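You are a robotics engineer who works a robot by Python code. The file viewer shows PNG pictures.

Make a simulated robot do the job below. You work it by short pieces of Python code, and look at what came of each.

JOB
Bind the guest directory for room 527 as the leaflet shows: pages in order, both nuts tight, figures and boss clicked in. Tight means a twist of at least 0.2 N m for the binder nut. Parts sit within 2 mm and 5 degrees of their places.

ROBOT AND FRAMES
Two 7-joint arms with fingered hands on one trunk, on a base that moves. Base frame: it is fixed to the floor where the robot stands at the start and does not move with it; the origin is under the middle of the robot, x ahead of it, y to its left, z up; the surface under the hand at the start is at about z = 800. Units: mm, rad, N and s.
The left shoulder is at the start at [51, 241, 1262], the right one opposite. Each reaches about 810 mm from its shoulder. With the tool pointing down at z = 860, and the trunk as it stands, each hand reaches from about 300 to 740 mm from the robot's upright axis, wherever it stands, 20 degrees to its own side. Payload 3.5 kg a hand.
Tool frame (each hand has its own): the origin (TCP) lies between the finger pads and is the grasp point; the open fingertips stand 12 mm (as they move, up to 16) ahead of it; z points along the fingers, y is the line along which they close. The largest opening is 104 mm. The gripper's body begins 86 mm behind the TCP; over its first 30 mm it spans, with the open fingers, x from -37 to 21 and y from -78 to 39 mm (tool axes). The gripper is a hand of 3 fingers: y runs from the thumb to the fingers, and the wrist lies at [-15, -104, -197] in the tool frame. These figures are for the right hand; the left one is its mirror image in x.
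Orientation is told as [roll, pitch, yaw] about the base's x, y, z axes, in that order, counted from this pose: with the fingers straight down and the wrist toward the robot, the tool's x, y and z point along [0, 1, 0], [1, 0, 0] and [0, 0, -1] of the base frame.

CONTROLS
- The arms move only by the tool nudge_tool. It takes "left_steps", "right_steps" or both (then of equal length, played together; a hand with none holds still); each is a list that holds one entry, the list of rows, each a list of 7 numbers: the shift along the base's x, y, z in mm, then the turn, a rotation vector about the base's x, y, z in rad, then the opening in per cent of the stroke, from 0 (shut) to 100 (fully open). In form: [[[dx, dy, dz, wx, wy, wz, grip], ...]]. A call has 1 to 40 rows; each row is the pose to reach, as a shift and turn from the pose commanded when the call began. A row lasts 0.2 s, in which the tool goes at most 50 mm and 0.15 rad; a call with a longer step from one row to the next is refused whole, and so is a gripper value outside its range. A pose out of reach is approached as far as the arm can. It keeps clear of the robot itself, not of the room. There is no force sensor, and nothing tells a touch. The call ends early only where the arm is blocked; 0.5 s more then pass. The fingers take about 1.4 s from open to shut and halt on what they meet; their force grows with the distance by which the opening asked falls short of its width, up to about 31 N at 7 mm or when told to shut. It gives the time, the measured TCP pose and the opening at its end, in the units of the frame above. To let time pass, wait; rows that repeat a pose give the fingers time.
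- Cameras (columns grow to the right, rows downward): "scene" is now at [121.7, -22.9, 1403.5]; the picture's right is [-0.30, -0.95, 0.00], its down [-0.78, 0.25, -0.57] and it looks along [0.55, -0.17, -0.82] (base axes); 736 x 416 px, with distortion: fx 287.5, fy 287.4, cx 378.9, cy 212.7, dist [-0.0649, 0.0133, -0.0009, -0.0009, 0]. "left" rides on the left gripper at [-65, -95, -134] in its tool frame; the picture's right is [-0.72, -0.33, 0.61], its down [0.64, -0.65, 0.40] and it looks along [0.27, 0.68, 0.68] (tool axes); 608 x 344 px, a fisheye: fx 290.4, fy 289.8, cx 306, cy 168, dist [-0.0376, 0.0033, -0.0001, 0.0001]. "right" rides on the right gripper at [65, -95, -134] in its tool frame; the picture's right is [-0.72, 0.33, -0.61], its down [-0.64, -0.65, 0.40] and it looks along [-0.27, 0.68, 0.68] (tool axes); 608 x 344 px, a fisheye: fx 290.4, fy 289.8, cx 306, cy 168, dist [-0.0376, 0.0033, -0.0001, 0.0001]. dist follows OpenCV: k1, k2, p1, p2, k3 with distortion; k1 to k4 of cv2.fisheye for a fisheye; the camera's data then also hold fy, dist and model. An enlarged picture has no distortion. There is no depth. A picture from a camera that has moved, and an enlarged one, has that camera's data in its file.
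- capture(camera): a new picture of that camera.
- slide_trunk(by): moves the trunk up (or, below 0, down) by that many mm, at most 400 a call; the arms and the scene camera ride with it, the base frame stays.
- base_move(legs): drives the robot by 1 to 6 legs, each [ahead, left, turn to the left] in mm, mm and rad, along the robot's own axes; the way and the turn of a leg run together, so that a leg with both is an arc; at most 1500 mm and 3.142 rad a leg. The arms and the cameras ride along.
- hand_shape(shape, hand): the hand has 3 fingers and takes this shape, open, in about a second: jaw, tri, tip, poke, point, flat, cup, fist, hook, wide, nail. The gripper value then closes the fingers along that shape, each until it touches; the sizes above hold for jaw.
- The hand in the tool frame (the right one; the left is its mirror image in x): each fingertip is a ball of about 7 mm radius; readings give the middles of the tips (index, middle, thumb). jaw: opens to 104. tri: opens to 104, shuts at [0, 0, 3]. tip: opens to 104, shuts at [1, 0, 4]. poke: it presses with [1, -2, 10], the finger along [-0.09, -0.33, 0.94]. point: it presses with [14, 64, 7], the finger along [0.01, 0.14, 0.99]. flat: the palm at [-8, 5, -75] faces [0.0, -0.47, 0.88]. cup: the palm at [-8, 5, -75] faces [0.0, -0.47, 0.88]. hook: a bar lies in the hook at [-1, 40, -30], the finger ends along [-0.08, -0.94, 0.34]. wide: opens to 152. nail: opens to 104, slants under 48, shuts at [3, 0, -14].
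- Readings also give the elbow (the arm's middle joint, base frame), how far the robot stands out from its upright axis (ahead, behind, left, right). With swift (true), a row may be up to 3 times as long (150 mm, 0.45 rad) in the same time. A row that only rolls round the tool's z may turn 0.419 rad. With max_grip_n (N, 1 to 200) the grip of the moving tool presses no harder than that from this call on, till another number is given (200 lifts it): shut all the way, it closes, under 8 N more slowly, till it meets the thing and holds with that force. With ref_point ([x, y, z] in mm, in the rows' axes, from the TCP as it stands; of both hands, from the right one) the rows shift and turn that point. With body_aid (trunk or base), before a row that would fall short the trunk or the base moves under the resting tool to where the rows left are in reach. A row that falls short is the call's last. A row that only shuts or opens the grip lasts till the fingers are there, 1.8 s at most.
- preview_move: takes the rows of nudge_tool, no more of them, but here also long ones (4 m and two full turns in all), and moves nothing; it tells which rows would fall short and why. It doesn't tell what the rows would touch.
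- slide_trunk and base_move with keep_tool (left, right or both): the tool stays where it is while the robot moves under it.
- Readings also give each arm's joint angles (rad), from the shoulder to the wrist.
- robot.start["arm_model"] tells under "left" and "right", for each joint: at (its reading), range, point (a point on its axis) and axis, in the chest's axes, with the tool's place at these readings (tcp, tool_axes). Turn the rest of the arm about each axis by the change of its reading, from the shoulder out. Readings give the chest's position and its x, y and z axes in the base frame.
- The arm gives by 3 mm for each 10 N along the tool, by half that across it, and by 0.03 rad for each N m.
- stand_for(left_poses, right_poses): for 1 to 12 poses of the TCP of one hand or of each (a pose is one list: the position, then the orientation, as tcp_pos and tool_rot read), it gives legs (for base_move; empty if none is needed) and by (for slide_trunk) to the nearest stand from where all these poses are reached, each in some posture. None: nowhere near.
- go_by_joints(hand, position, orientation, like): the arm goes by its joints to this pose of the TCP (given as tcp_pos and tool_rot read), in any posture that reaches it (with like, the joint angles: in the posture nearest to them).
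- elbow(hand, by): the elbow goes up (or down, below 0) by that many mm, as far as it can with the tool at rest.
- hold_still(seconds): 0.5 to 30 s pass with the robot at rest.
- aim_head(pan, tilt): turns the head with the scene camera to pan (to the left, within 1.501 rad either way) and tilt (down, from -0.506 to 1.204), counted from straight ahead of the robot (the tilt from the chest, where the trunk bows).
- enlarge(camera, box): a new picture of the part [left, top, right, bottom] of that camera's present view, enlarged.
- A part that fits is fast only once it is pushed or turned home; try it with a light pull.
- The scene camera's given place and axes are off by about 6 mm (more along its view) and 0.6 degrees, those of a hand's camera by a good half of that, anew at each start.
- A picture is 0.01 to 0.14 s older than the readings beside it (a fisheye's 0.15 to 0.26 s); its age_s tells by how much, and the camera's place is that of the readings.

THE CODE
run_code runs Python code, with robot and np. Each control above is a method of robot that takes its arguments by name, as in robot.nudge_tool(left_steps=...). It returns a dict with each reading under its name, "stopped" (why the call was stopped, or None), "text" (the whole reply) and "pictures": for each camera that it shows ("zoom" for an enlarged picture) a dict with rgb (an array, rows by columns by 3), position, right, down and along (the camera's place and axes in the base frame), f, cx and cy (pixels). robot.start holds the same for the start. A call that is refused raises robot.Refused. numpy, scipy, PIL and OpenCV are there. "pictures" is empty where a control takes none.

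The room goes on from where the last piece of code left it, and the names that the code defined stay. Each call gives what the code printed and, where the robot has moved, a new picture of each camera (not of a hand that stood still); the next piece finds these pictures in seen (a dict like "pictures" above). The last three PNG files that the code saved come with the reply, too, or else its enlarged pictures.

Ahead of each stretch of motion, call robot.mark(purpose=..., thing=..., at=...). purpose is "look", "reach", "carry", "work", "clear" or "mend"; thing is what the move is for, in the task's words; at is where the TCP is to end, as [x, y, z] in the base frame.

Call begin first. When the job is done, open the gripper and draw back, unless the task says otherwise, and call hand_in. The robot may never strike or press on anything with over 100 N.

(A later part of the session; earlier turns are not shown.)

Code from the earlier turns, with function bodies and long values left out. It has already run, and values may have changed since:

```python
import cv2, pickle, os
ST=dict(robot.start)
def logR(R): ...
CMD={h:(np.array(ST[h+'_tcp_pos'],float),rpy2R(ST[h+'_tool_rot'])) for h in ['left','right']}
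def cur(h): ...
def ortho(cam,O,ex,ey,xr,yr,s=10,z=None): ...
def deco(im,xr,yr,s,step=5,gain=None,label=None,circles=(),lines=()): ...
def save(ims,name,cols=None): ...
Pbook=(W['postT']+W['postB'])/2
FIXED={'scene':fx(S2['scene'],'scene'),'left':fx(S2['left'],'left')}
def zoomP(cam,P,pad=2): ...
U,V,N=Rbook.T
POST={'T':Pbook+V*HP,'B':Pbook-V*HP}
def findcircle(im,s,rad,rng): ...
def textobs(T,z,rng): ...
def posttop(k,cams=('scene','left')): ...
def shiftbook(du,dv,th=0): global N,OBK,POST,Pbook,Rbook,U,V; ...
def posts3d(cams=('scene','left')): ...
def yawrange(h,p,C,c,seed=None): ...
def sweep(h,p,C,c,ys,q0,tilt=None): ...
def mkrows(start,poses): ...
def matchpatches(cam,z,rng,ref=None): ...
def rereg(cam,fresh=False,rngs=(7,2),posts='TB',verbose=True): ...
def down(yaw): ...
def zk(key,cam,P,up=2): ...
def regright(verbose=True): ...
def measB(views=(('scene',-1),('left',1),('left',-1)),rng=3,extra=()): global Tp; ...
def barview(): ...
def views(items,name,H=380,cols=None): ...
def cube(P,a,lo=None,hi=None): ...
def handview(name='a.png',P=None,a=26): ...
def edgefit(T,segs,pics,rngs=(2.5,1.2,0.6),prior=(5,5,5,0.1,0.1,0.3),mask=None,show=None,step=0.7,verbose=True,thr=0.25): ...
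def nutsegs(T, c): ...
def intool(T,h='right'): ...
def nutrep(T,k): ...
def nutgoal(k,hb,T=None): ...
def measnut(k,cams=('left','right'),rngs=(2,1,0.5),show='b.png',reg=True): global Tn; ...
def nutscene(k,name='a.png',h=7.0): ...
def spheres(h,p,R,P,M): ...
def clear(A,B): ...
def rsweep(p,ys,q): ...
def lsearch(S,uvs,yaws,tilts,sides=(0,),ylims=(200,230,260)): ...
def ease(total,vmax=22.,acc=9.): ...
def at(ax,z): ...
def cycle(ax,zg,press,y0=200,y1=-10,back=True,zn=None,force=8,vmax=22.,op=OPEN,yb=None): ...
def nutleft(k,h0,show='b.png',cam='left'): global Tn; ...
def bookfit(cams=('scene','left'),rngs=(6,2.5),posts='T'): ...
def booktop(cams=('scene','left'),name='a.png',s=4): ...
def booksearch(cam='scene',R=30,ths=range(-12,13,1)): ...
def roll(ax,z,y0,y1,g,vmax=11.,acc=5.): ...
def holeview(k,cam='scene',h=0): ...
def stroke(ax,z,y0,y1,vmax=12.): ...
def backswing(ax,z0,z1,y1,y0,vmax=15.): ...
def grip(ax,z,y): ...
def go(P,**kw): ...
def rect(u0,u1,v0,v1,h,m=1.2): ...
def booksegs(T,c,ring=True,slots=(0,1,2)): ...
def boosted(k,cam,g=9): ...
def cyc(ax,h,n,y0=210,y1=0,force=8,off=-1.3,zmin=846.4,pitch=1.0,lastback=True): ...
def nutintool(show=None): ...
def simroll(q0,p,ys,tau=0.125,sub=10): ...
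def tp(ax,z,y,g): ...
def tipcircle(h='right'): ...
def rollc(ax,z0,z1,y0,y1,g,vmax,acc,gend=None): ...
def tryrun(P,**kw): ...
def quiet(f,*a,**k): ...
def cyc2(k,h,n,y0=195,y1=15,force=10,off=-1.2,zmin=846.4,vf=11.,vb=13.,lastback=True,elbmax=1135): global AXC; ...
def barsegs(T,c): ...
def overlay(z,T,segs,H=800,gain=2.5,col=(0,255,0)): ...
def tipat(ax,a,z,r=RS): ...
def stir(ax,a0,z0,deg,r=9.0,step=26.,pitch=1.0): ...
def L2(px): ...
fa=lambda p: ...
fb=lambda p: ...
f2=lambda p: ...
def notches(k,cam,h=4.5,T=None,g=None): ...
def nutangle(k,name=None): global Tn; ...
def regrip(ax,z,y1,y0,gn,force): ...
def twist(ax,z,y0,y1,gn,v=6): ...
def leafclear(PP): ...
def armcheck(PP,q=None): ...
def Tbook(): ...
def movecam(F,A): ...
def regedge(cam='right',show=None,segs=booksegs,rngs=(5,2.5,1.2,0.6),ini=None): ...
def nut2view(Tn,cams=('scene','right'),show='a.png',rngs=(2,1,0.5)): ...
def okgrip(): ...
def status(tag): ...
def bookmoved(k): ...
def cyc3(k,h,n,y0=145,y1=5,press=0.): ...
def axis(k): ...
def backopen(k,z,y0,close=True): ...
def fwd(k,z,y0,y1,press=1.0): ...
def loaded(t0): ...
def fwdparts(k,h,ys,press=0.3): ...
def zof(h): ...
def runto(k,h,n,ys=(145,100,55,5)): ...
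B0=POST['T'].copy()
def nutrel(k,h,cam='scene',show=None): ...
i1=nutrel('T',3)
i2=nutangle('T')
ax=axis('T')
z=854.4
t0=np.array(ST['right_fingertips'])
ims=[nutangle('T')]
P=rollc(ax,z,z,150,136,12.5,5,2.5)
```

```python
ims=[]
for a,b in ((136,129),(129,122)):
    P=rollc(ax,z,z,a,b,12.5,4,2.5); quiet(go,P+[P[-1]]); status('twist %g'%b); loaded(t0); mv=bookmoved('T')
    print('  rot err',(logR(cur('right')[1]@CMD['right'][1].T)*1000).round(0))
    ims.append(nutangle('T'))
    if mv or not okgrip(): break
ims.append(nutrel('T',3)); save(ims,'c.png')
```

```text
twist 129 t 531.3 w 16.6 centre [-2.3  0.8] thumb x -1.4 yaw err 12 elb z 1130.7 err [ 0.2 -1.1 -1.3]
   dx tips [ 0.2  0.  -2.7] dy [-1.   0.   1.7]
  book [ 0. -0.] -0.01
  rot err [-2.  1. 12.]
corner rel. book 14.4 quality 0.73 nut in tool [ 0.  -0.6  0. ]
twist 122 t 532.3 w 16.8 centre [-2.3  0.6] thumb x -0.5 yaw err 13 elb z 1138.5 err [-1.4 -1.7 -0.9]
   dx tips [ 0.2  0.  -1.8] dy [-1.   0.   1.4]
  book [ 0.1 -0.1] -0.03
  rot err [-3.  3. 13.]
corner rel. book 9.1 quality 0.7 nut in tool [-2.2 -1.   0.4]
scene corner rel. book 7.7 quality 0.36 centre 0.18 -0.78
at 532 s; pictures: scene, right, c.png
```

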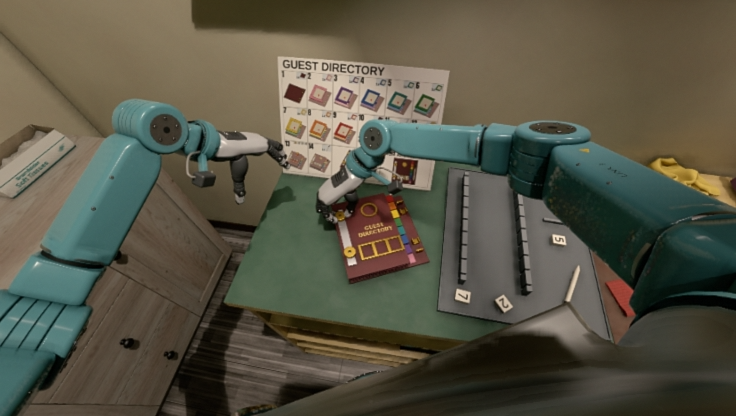

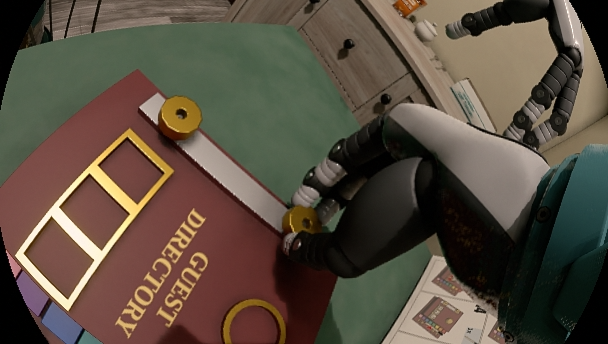

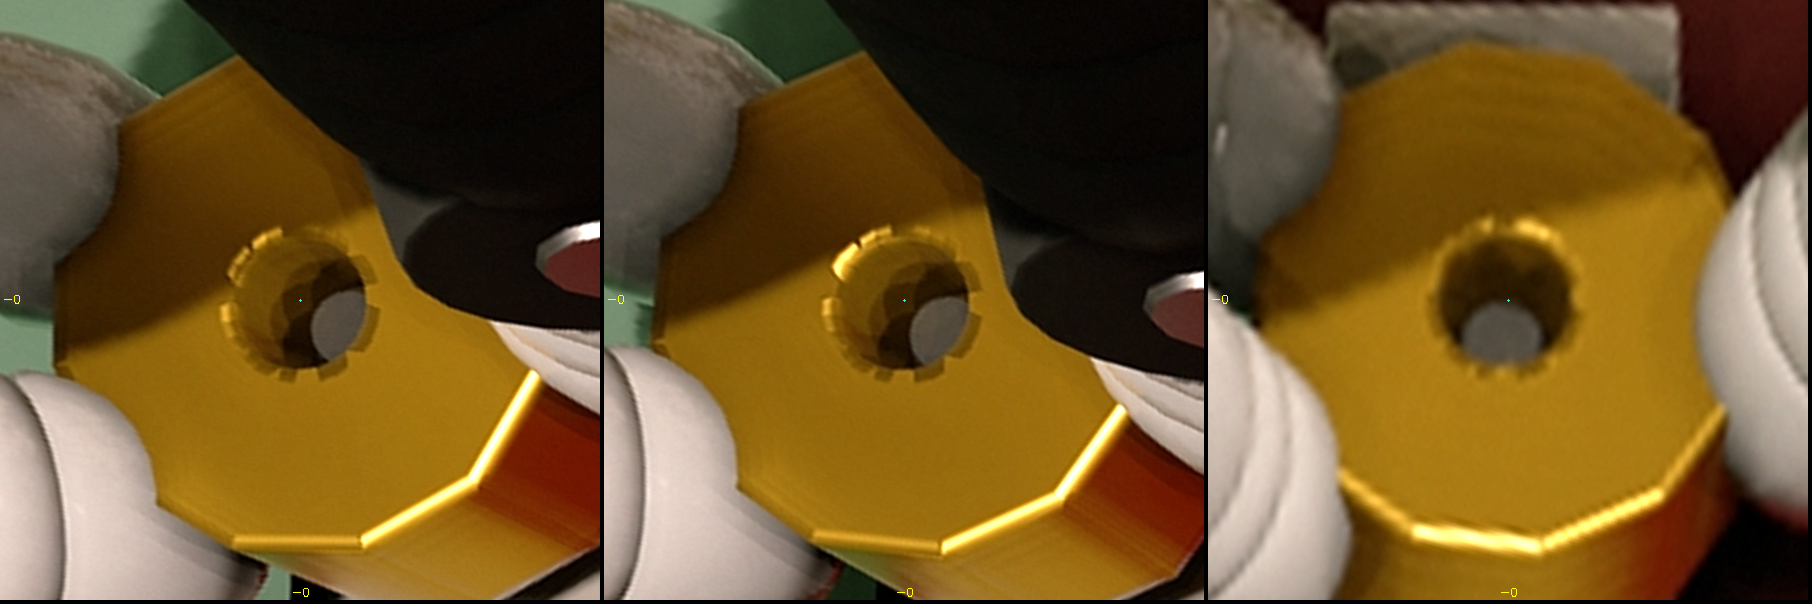

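```python
def camyaw(show=None):
    """true pose of the right camera against the cover (from the frames and ring)"""
    quiet(regedge,'right',show=show); G=FIXED.pop('right'); return np.array(G['position']),np.c_[G['right'],G['down'],G['along']]
P=rollc(ax,z,z,122,115,12.5,4,2.5); quiet(go,P+[P[-1]]*2); status('twist'); loaded(t0); mv=bookmoved('T')
ims=[nutangle('T')]; A1=camyaw('a.png'); c1=cur('right')
save(ims,'c.png')
```

```text
twist t 533.4 w 16.7 centre [-2.   0.8] thumb x 0.0 yaw err 13 elb z 1140.4 err [-1.7 -1.6 -1. ]
   dx tips [ 1.1  0.  -1.3] dy [-1.2  0.   1.8]
  book [0.1 0.1] -0.03
corner rel. book 4.4 quality 0.7 nut in tool [-2.1 -0.9  0.3]
at 533 s; pictures: scene, right, a.png, c.png
```

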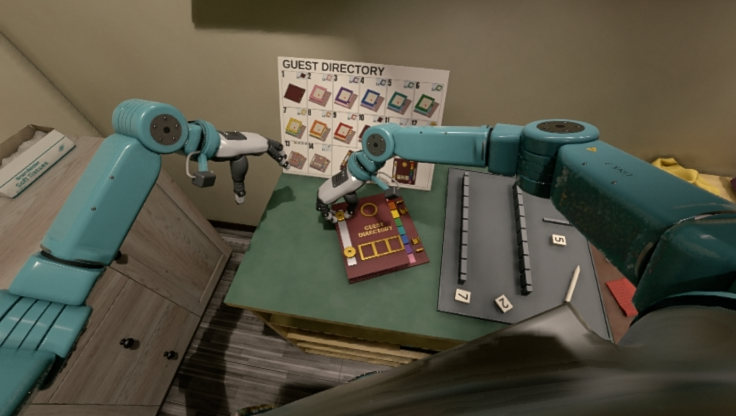

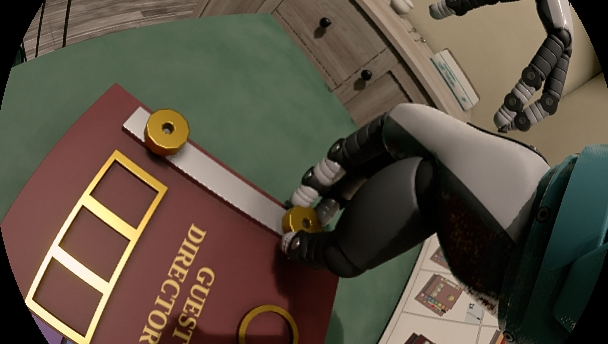

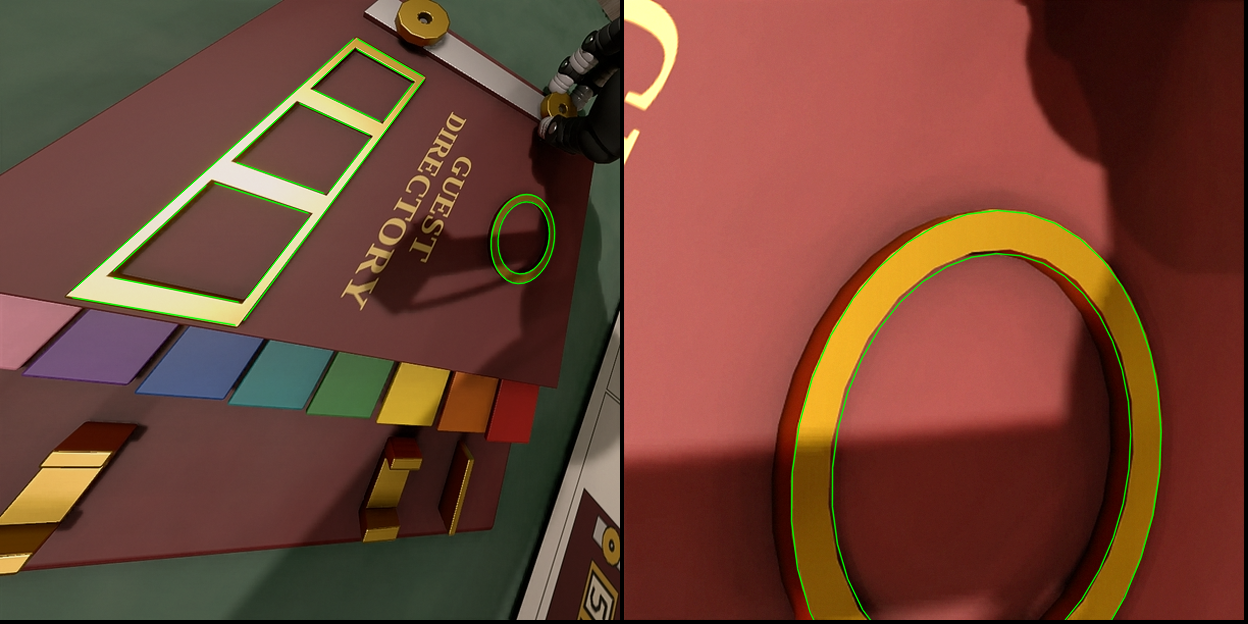

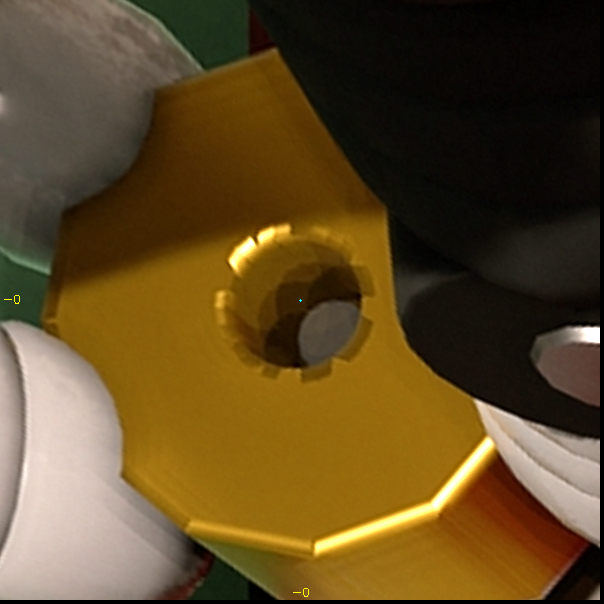

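```python
robot.mark(purpose='clear',thing='far binder nut',at=[float(x) for x in CMD['right'][0]])
pa,Ra=CMD['right']
quiet(go,[(pa,Ra,38)]*3); status('open'); A2=camyaw(); c2=cur('right')
print('camera springback mrad',(logR(A2[1]@A1[1].T)*1000).round(1),'reading',(logR(c2[1]@c1[1].T)*1000).round(1))
tc=np.array([65,-95,-134.]); 
def tcp_from(A):
    Rt=A[1]@np.linalg.inv(np.c_[[-0.72,0.33,-0.61],[-0.64,-0.65,0.40],[-0.27,0.68,0.68]]); return A[0]-Rt@tc
print('tcp shift',(tcp_from(A2)-tcp_from(A1)).round(2),(c2[0]-c1[0]).round(2))
save([nutangle('T'),nutrel('T',3)],'c.png')
```

```text
open t 535.2 w 39.3 centre [-1. -0.] thumb x -0.9 yaw err 6 elb z 1141.9 err [ 0.9 -0.5 -0.7]
camera springback mrad [ 1.6 -2.9 -8.6] reading [ 0.3 -7.6 -7. ]
tcp shift [2.01 0.86 0.42] [2.6 1.1 0.3]
corner rel. book 5.3 quality 0.72 nut in tool [ 0.5 -0.5  0.6]
scene corner rel. book 4.7 quality 0.43 centre 0.02 -0.82
at 535 s; pictures: scene, right, c.png
```

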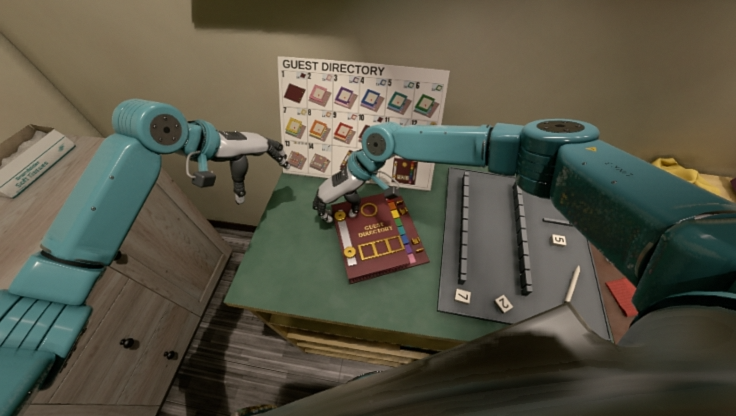

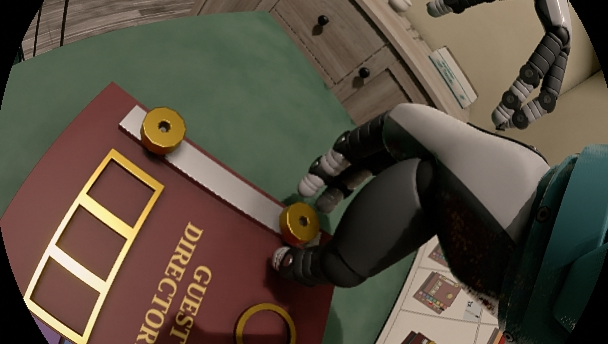

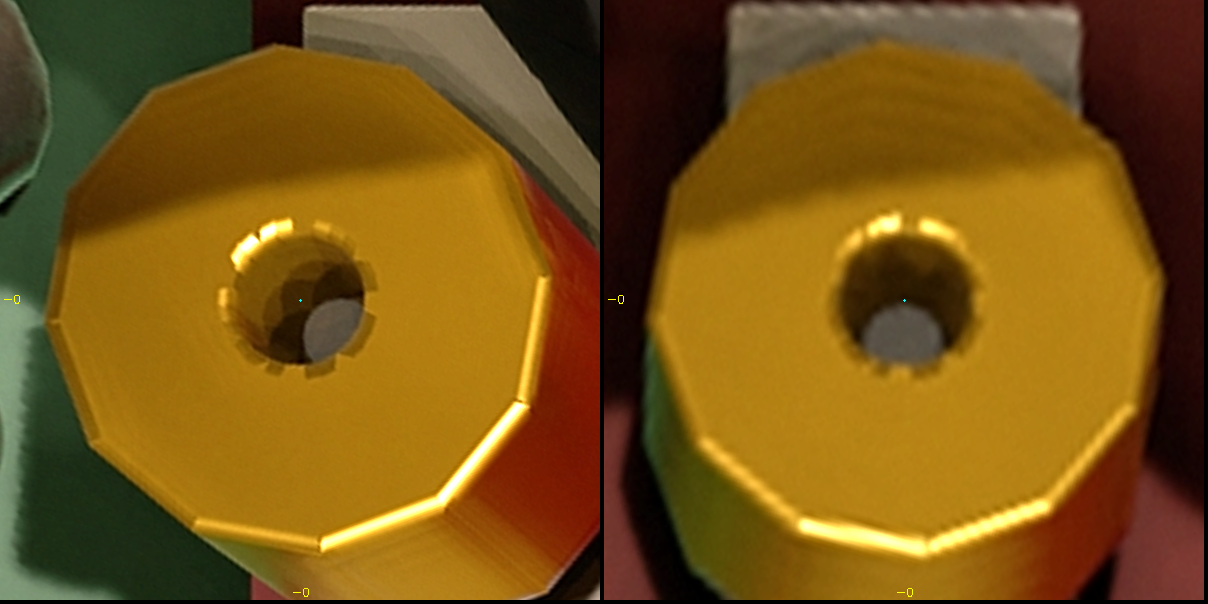

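```python
robot.mark(purpose='work',thing='far binder nut',at=[float(x) for x in at(axis('T'),855.1)])
ax=axis('T'); z=855.1
quiet(go,[tp(ax,z,115,30)]+[tp(ax,z,115,12)]*4,max_grip_n=31); status('grip'); print(ST['right_fingertips']); t0=np.array(ST['right_fingertips'])
ims=[]
for a,b in ((115,97),(97,90),(90,83)):
    P=rollc(ax,z,z,a,b,12,5,2.5); quiet(go,P+[P[-1]]); status('twist %g'%b); loaded(t0); mv=bookmoved('T')
    ims.append(nutangle('T'))
    e=logR(cur('right')[1]@CMD['right'][1].T)[2]*1000
    if mv or not okgrip() or e>18: break
save(ims,'c.png')
```

```text
grip t 537.0 w 19.4 centre [2.7 2.4] thumb x 1.1 yaw err -5 elb z 1142.1 err [3.2 0.9 2. ]
[[11.1, 16.4, 3.0], [-9.7, 13.1, 2.5], [1.1, -13.9, 1.7]]
twist 97 t 538.7 w 16.2 centre [-3.7  2.6] thumb x -4.3 yaw err 12 elb z 1158.2 err [-0.2  1.4  6. ]
   dx tips [-4.3 -1.5 -5.4] dy [-6.7 -0.3  3.8]
  book [0.6 0.4] -0.15
corner rel. book 4.9 quality 0.43 nut in tool [ 2.9 -7.2  8. ]
twist 90 t 540.0 w 15.2 centre [-3.3  2.3] thumb x -6.5 yaw err 8 elb z 1155.8 err [-0.6  1.1  6. ]
   dx tips [-4.7 -1.1 -7.6] dy [-5.7 -0.4  3.7]
  book [-0.4 -0. ] 0.11
corner rel. book 3.6 quality 0.42 nut in tool [-0.3 -3.4  8. ]
twist 83 t 541.3 w 15.1 centre [-3.3  2.3] thumb x -6.5 yaw err 4 elb z 1146.6 err [0.2 1.7 6.1]
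   dx tips [-4.7 -1.1 -7.6] dy [-5.7 -0.4  3.7]
  book [-0.3 -0.1] 0.08
corner rel. book 4.4 quality 0.63 nut in tool [ 4.4 -7.4  8.1]
at 541 s; pictures: scene, right, c.png
```

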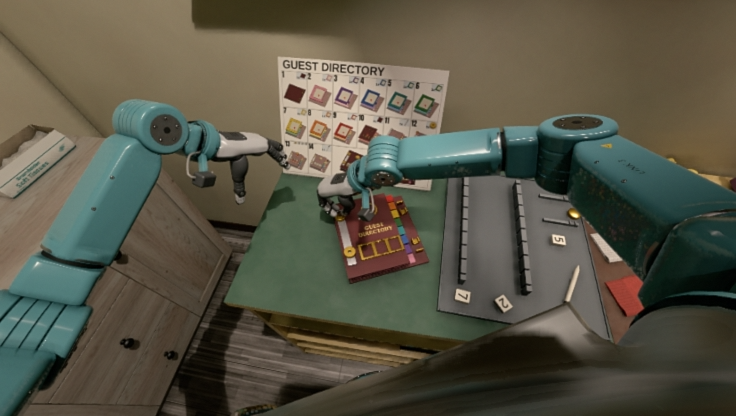

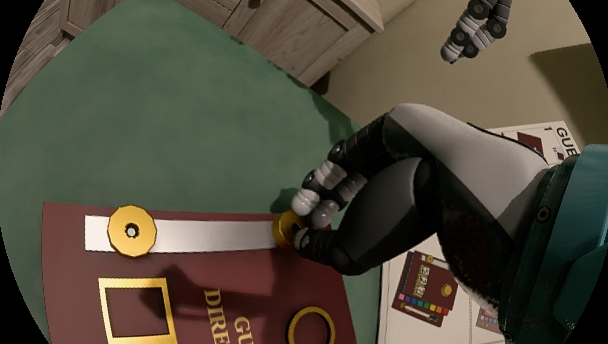

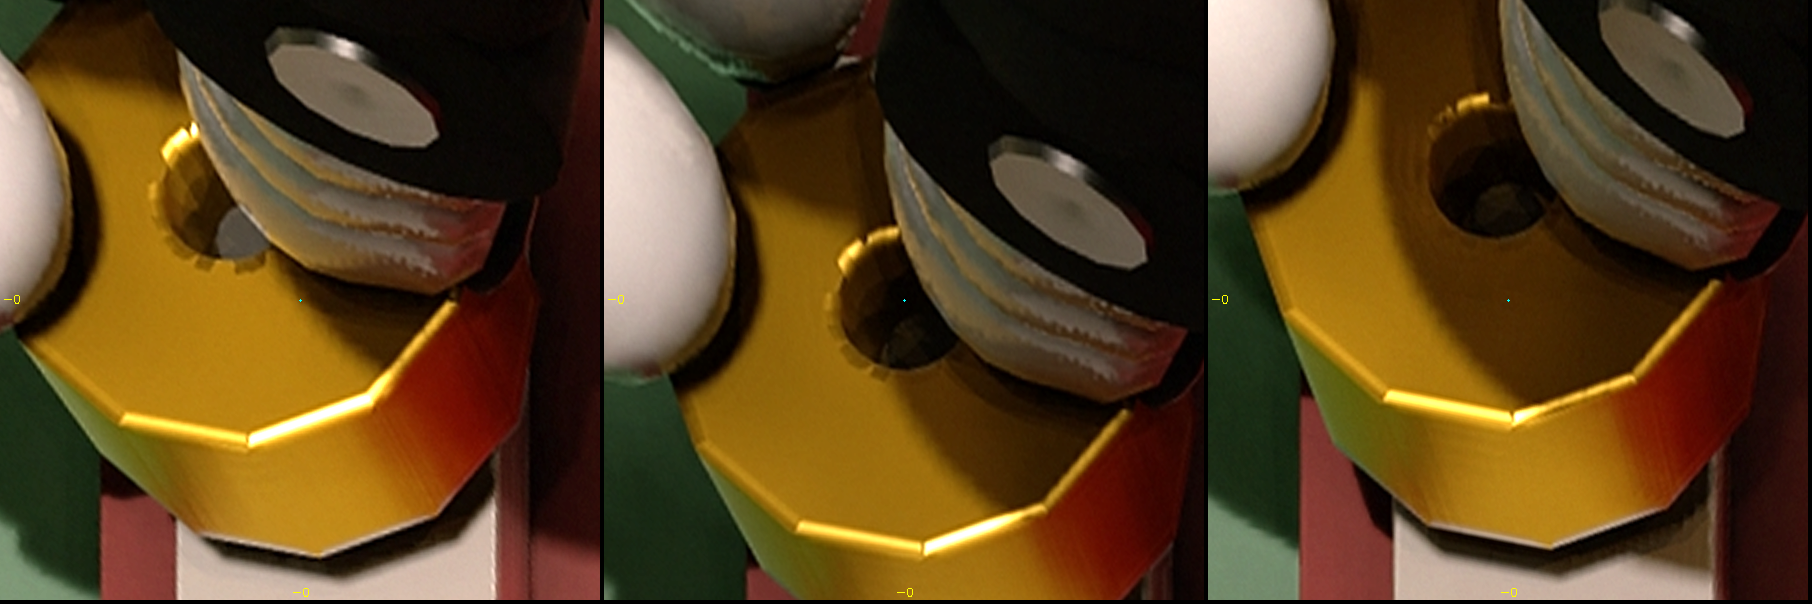

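```python
robot.mark(purpose='mend',thing='far binder nut',at=[float(x) for x in at(axis('T'),853.8)])
ax=axis('T'); z=853.8
P=[tp(ax,859,83,14),tp(ax,863,83,24),tp(ax,863,85,38)]+rollc(ax,863,861,85,145,38,12,6,34)+[tp(ax,857,145,33),tp(ax,z,145,33),tp(ax,z,145,33)]
quiet(go,P,max_grip_n=28); status('open'); bookmoved('T'); save([nutangle('T'),nutrel('T',3)],'c.png'); nutintool()
```

```text
open t 543.8 w 33.5 centre [-3.3  0.4] thumb x 1.2 yaw err 1 elb z 1138.2 err [ 1.5  0.2 -0.1]
  book [ 0.1 -0.4] -0.09
corner rel. book 4.9 quality 0.72 nut in tool [ 2.6 -1.9  0.6]
scene corner rel. book 4.4 quality 0.41 centre -0.12 -0.62
edgefit n [132] inl 0.8 med 0.059
in tool [1.34 0.31 3.17] tilt(deg) about tool x,y [0.65 0.48] corner dir -22.6
at 544 s; pictures: scene, right, c.png
```

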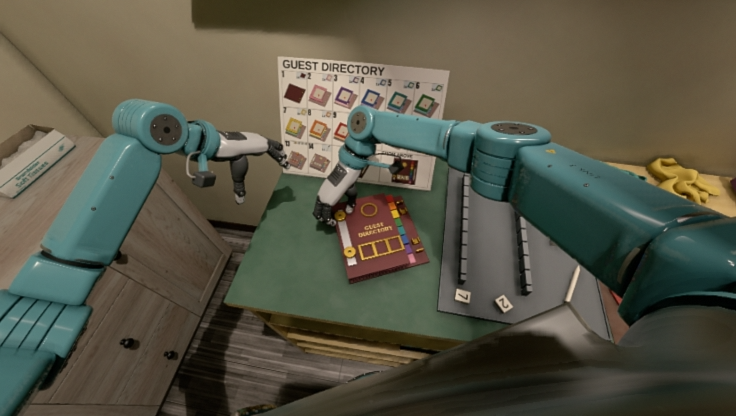

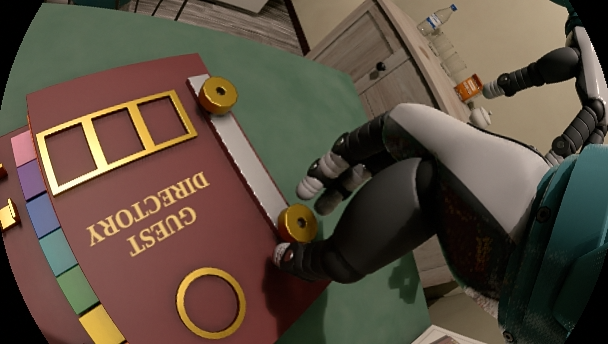

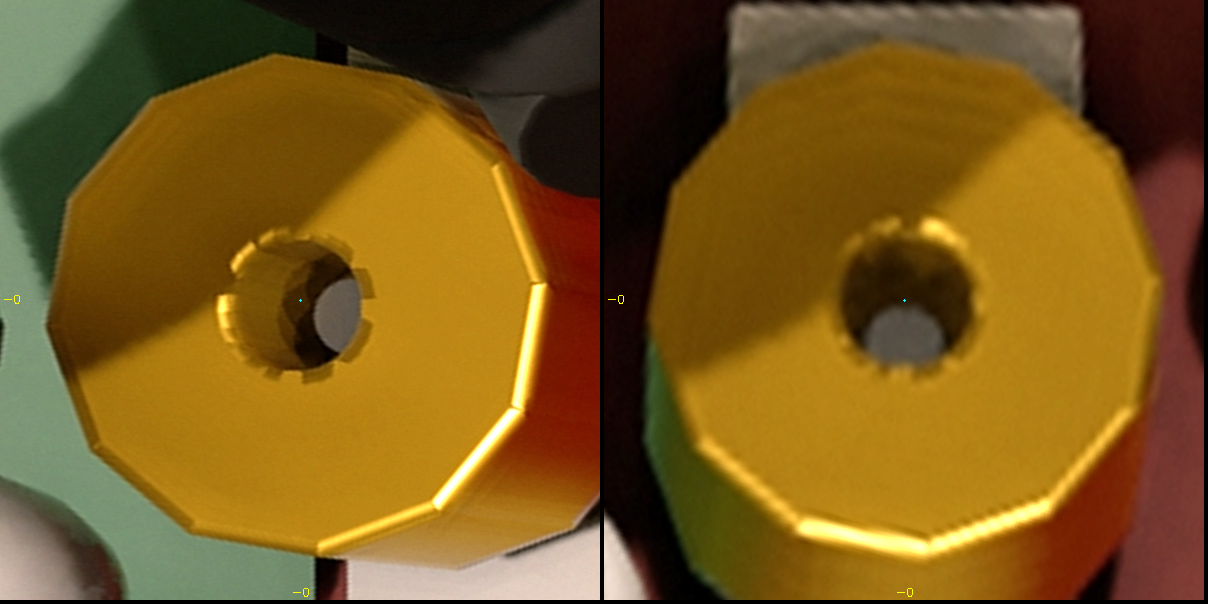

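```python
robot.mark(purpose='work',thing='far binder nut',at=[float(x) for x in at(axis('T'),853.0)])
ax=axis('T')+down(140)[:,0]*0.8; z=853.0
quiet(go,[tp(ax,z,145,30)]+[tp(ax,z,145,12.5)]*4,max_grip_n=28); status('grip'); print(ST['right_fingertips']); t0=np.array(ST['right_fingertips'])
ims=[nutangle('T')]
if abs(cur('right')[0][2]-z)<1.8 and okgrip():
  for a,b in ((145,127),(127,120),(120,113)):
    P=rollc(ax,z,z,a,b,12.5,5,2.5); quiet(go,P+[P[-1]]); status('twist %g'%b); loaded(t0); mv=bookmoved('T')
    ims.append(nutangle('T'))
    e=logR(cur('right')[1]@CMD['right'][1].T)[2]*1000
    if mv or not okgrip() or e>18 or cur('right')[0][2]-z>2.5: break
save(ims,'c.png',cols=2)
```

```text
grip t 545.9 w 15.8 centre [-2.5  0.9] thumb x 1.3 yaw err 1 elb z 1137.0 err [ 0.7 -1.5 -2.2]
[[6.2, 13.6, 4.2], [-11.0, 13.7, 3.2], [1.3, -14.0, 2.4]]
corner rel. book 5.4 quality 0.71 nut in tool [-1.8  0.4 -2.3]
at 546 s; pictures: scene, right, c.png
```

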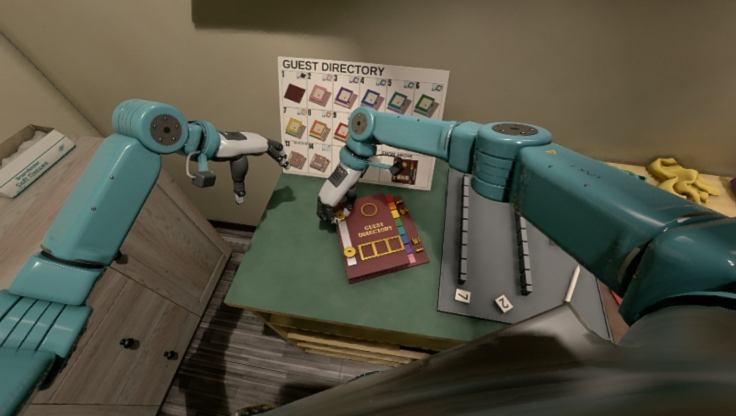

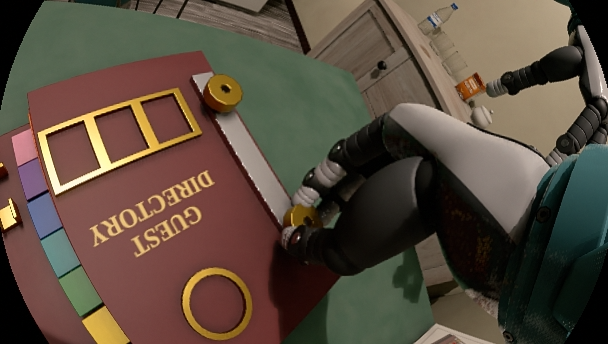

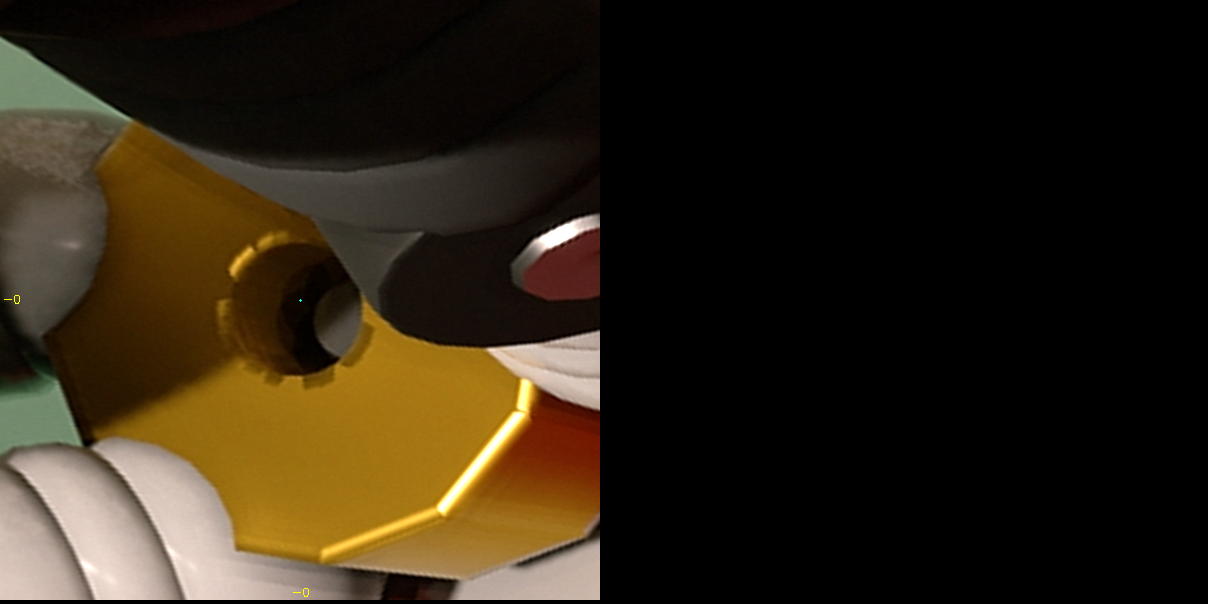

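```python
ax=axis('T'); ims=[]; zz=853.0
for a,b in ((145,128),(128,121)):
    P=rollc(ax,zz,854.0,a,b,12.5,5,2.5); zz=854.0; quiet(go,P+[P[-1]]); status('twist %g'%b); loaded(t0); mv=bookmoved('T')
    ims.append(nutangle('T'))
    e=logR(cur('right')[1]@CMD['right'][1].T)[2]*1000
    if mv or not okgrip() or e>18 or cur('right')[0][2]-zz>2.: break
save(ims,'c.png',cols=2)
```

```text
twist 128 t 547.4 w 16.0 centre [-4.  1.] thumb x -2.9 yaw err 6 elb z 1143.5 err [-0.8 -0.8 -1.7]
   dx tips [ 1.2 -0.1 -4.2] dy [-1.8  1.3 -0.6]
  book [1.6 1.2] -0.41
corner rel. book 5.2 quality 0.7 nut in tool [-2.8 -1.7 -0.8]
twist 121 t 548.6 w 16.0 centre [-3.9  1.3] thumb x -0.8 yaw err 2 elb z 1149.6 err [-1.1 -1.1 -1.4]
   dx tips [ 1.2 -0.1 -2.1] dy [-1.8  1.3  0.2]
  book [-0. -0.] 0.01
corner rel. book 4.6 quality 0.67 nut in tool [-4.1 -2.  -0.5]
at 549 s; pictures: scene, right, c.png
```

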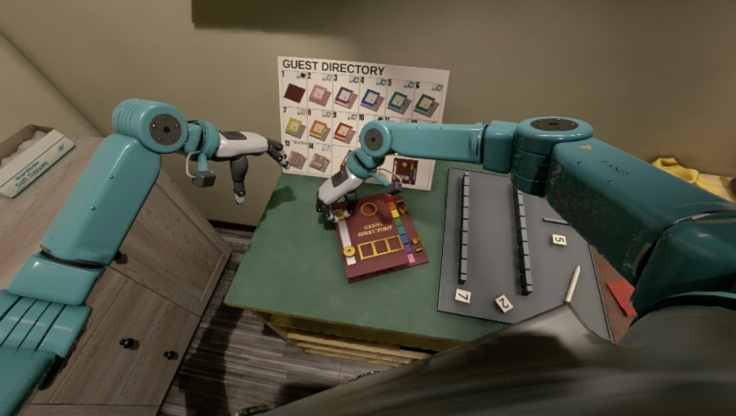

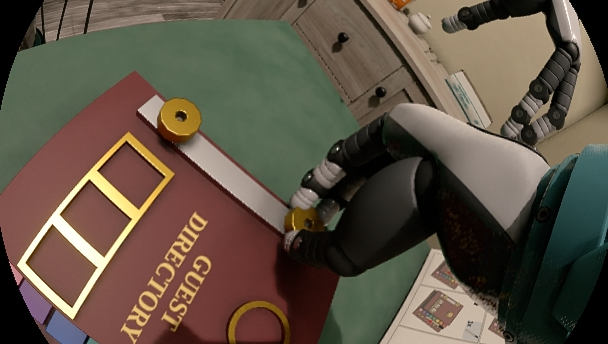

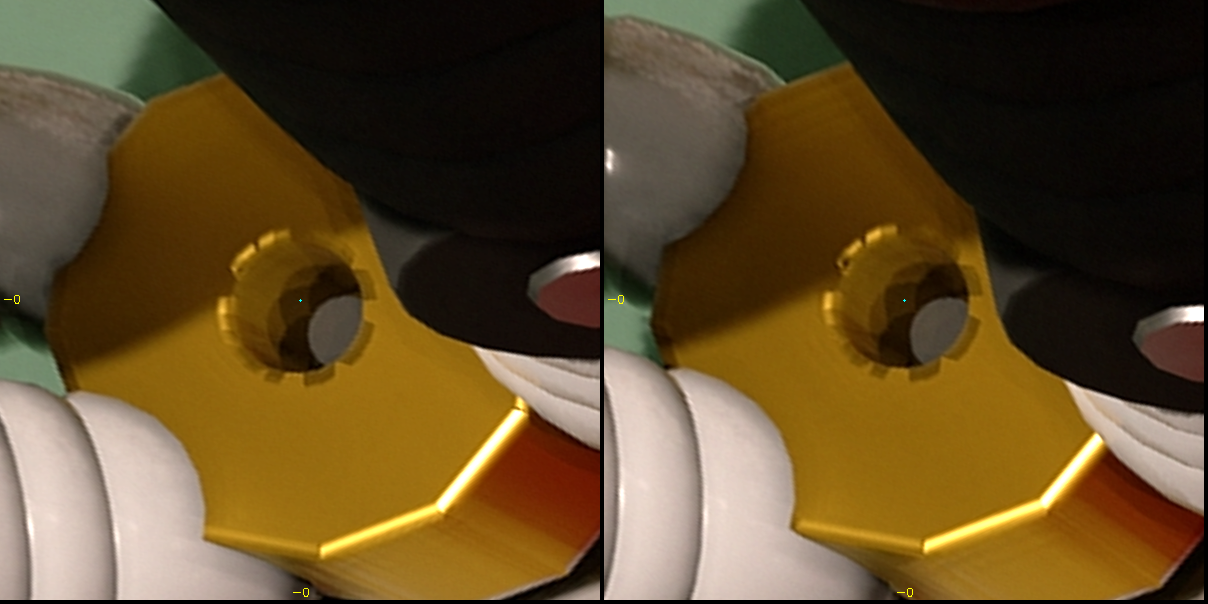

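```python
z=853.9
def tpo(k,z,y,g,ox): return tp(axis(k)+down(y)[:,0]*ox,z,y,g)
pa,Ra=CMD['right']; OX=-0.8
P=[(pa,Ra,30),(pa,Ra,30)]+[tpo('T',z+0.6,121+a,30,OX) for a in ease(24,10,5)]+[tpo('T',z,145,30,OX)]+[tpo('T',z,145,10,OX)]*5
quiet(go,P,max_grip_n=30); status('grip'); print(ST['right_fingertips']); t0=np.array(ST['right_fingertips']); bookmoved('T')
save([nutangle('T')],'c.png'); handview('b.png');
```

```text
grip t 553.1 w 14.2 centre [-0.4  0.6] thumb x -0.9 yaw err 2 elb z 1139.0 err [1.7 0.6 0.1]
[[7.4, 16.1, 3.6], [-11.6, 13.9, 3.8], [-0.9, -16.7, 3.0]]
  book [ 0.1 -0.2] -0.04
corner rel. book 5.4 quality 0.74 nut in tool [ 3.3 -1.3  0.9]
at 553 s; pictures: scene, right, c.png, b.png
```

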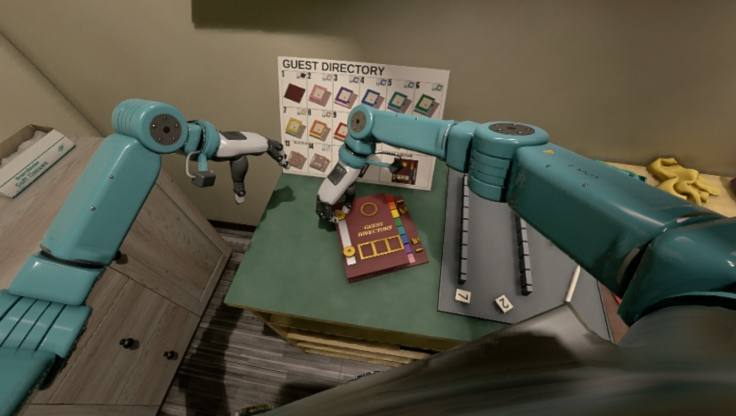

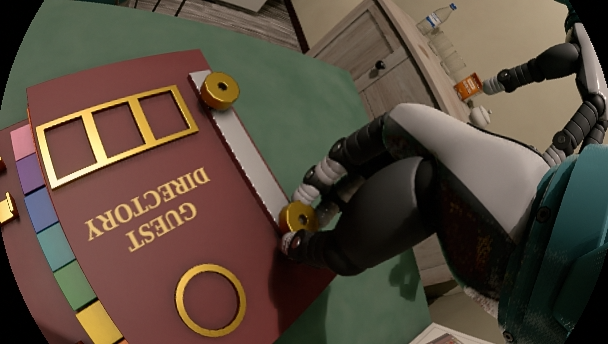

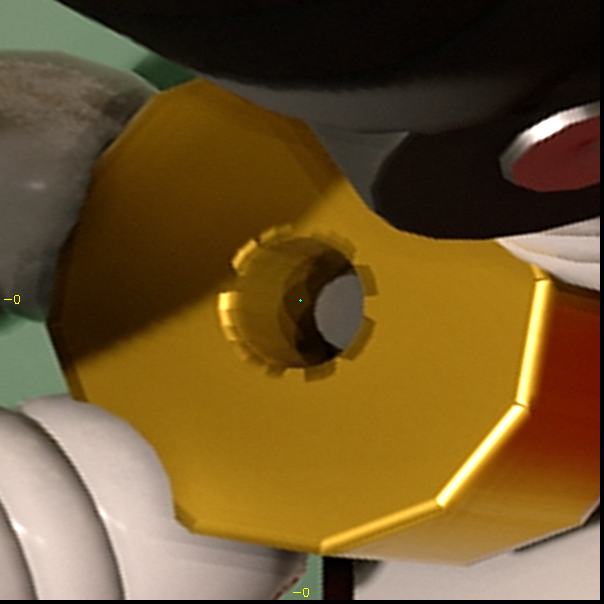

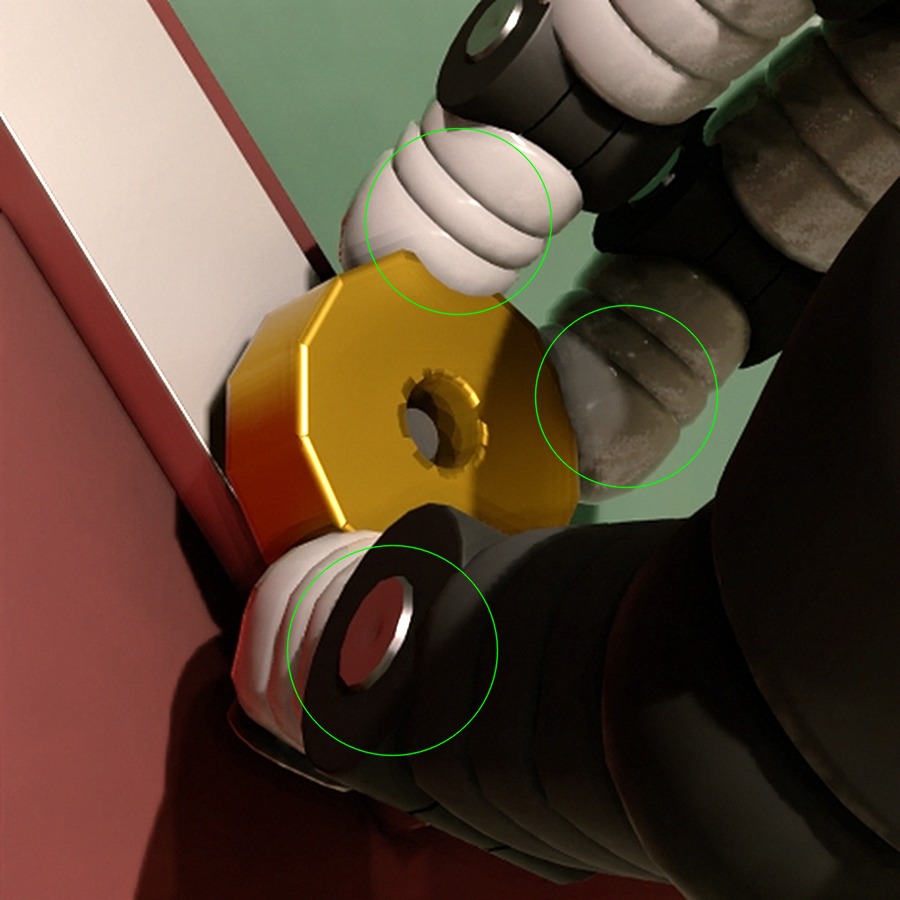

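```python
ims=[]; zz=853.9
for a,b in ((145,128),(128,121),(121,114)):
    A=ease(b-a,5,2.5); P=[tpo('T',zz+(853.2-zz)*min(1,(i+1)/2),a+x,10,OX) for i,x in enumerate(A)]; zz=853.2
    quiet(go,P+[P[-1]]); status('twist %g'%b); loaded(t0); mv=bookmoved('T')
    ims.append(nutangle('T'))
    e=logR(cur('right')[1]@CMD['right'][1].T)[2]*1000
    if mv or not okgrip() or e>18 or cur('right')[0][2]-zz>2.: break
save(ims,'c.png')
```

```text
twist 128 t 554.6 w 15.2 centre [-2.7  0.6] thumb x 0.6 yaw err 7 elb z 1139.2 err [ 0.1 -1.  -1.2]
   dx tips [-1.3 -0.9  1.5] dy [-1.   0.6  0.7]
  book [0.2 0.4] -0.01
corner rel. book 4.1 quality 0.72 nut in tool [ 0.  -0.  -1.1]
twist 121 t 555.7 w 14.5 centre [-2.7  0.6] thumb x 0.6 yaw err 8 elb z 1142.5 err [-1.5 -0.1 -0.8]
   dx tips [-1.3 -0.9  1.5] dy [-1.   0.6  0.7]
  book [0.1 0.1] 0.03
corner rel. book 4.5 quality 0.69 nut in tool [-0.6 -3.3 -0.7]
twist 114 t 557.0 w 14.6 centre [-2.4  0.8] thumb x -0.9 yaw err 9 elb z 1146.1 err [-1.7  0.1 -0.8]
   dx tips [0.1 0.2 0. ] dy [-2.2  0.6  1.2]
  book [0.8 0.2] -0.28
corner rel. book 4.4 quality 0.7 nut in tool [-1.4 -2.5 -0.7]
at 557 s; pictures: scene, right, c.png
```

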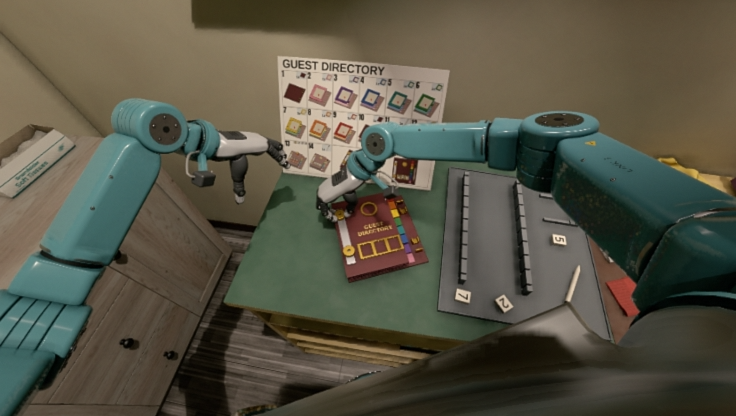

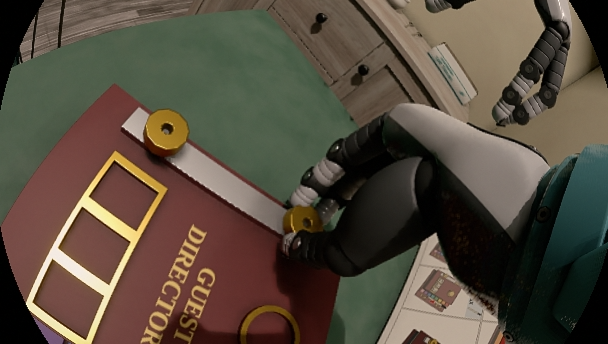

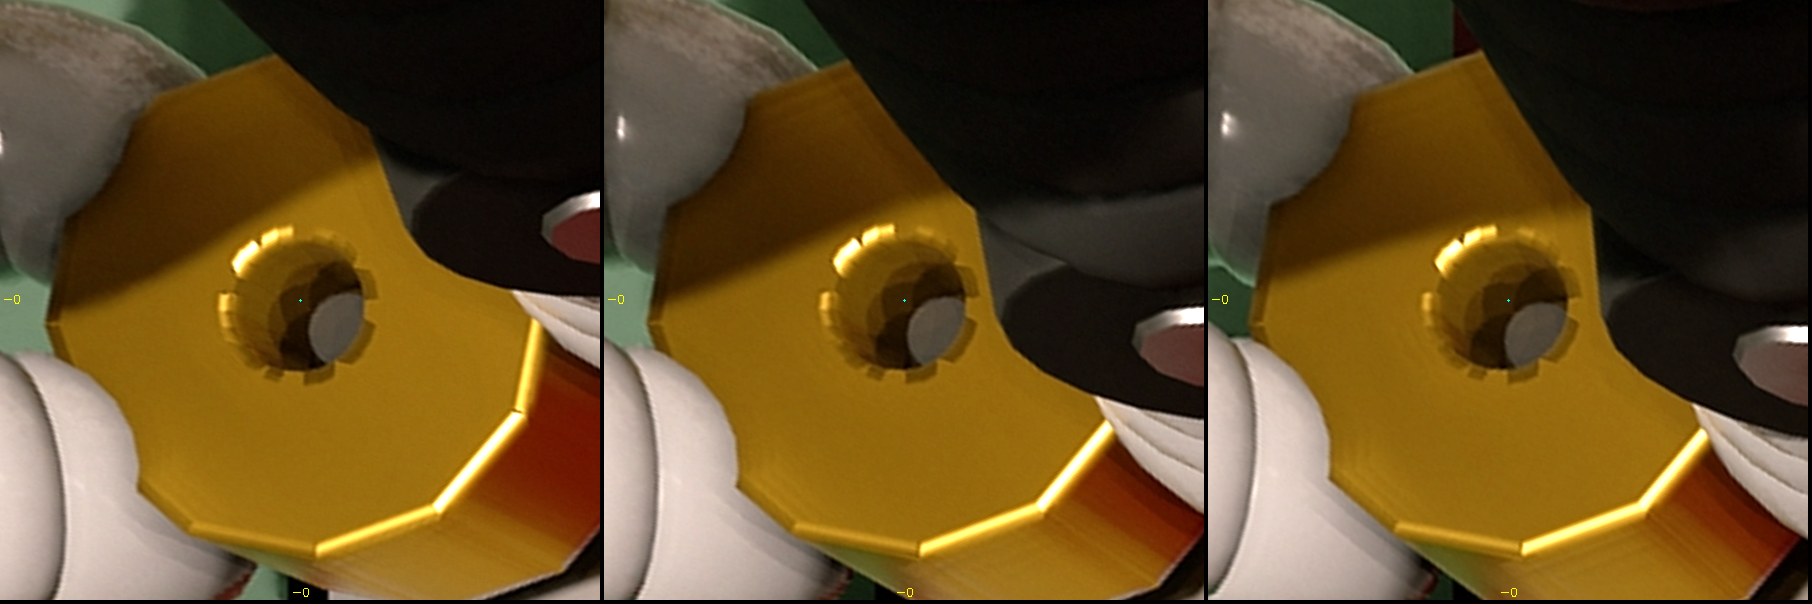

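```python
A1=camyaw(); c1=cur('right')
robot.mark(purpose='clear',thing='far binder nut',at=[float(x) for x in CMD['right'][0]])
pa,Ra=CMD['right']
quiet(go,[(pa,Ra,38)]*3,max_grip_n=14); status('open'); A2=camyaw(); c2=cur('right')
print('camera springback mrad',(logR(A2[1]@A1[1].T)*1000).round(1),'reading',(logR(c2[1]@c1[1].T)*1000).round(1))
print('tcp shift',(tcp_from(A2)-tcp_from(A1)).round(2),(c2[0]-c1[0]).round(2))
bookmoved('T'); print(Pbook,POST)
save([nutrel('T',3),nutrel('B',4),nutrel('B',4,'left')],'c.png')
views([('right',cube(POST['B'],20,-14,8)),('right',cube(POST['T'],20,-14,8))],'b.png',H=700)
```

```text
open t 558.7 w 39.6 centre [-1.5  0. ] thumb x 0.1 yaw err 2 elb z 1149.8 err [ 2.  -0.8 -0.1]
camera springback mrad [ 2.8 -2.9 -7.1] reading [ 1.6 -3.6 -7. ]
tcp shift [3.03 0.83 0.13] [ 3.7 -0.9  0.7]
  book [-0.1 -0.2] -0.04
[473.41  87.62 848.58] {'T': array([515.96, 113.68, 848.58]), 'B': array([430.86,  61.56, 848.58])}
scene corner rel. book 4.5 quality 0.46 centre -0.08 -0.22
scene corner rel. book 0.6 quality 0.61 centre 0.38 -0.48
left corner rel. book 0.9 quality 0.85 centre 0.48 -0.38
at 559 s; pictures: scene, right, c.png, b.png
```

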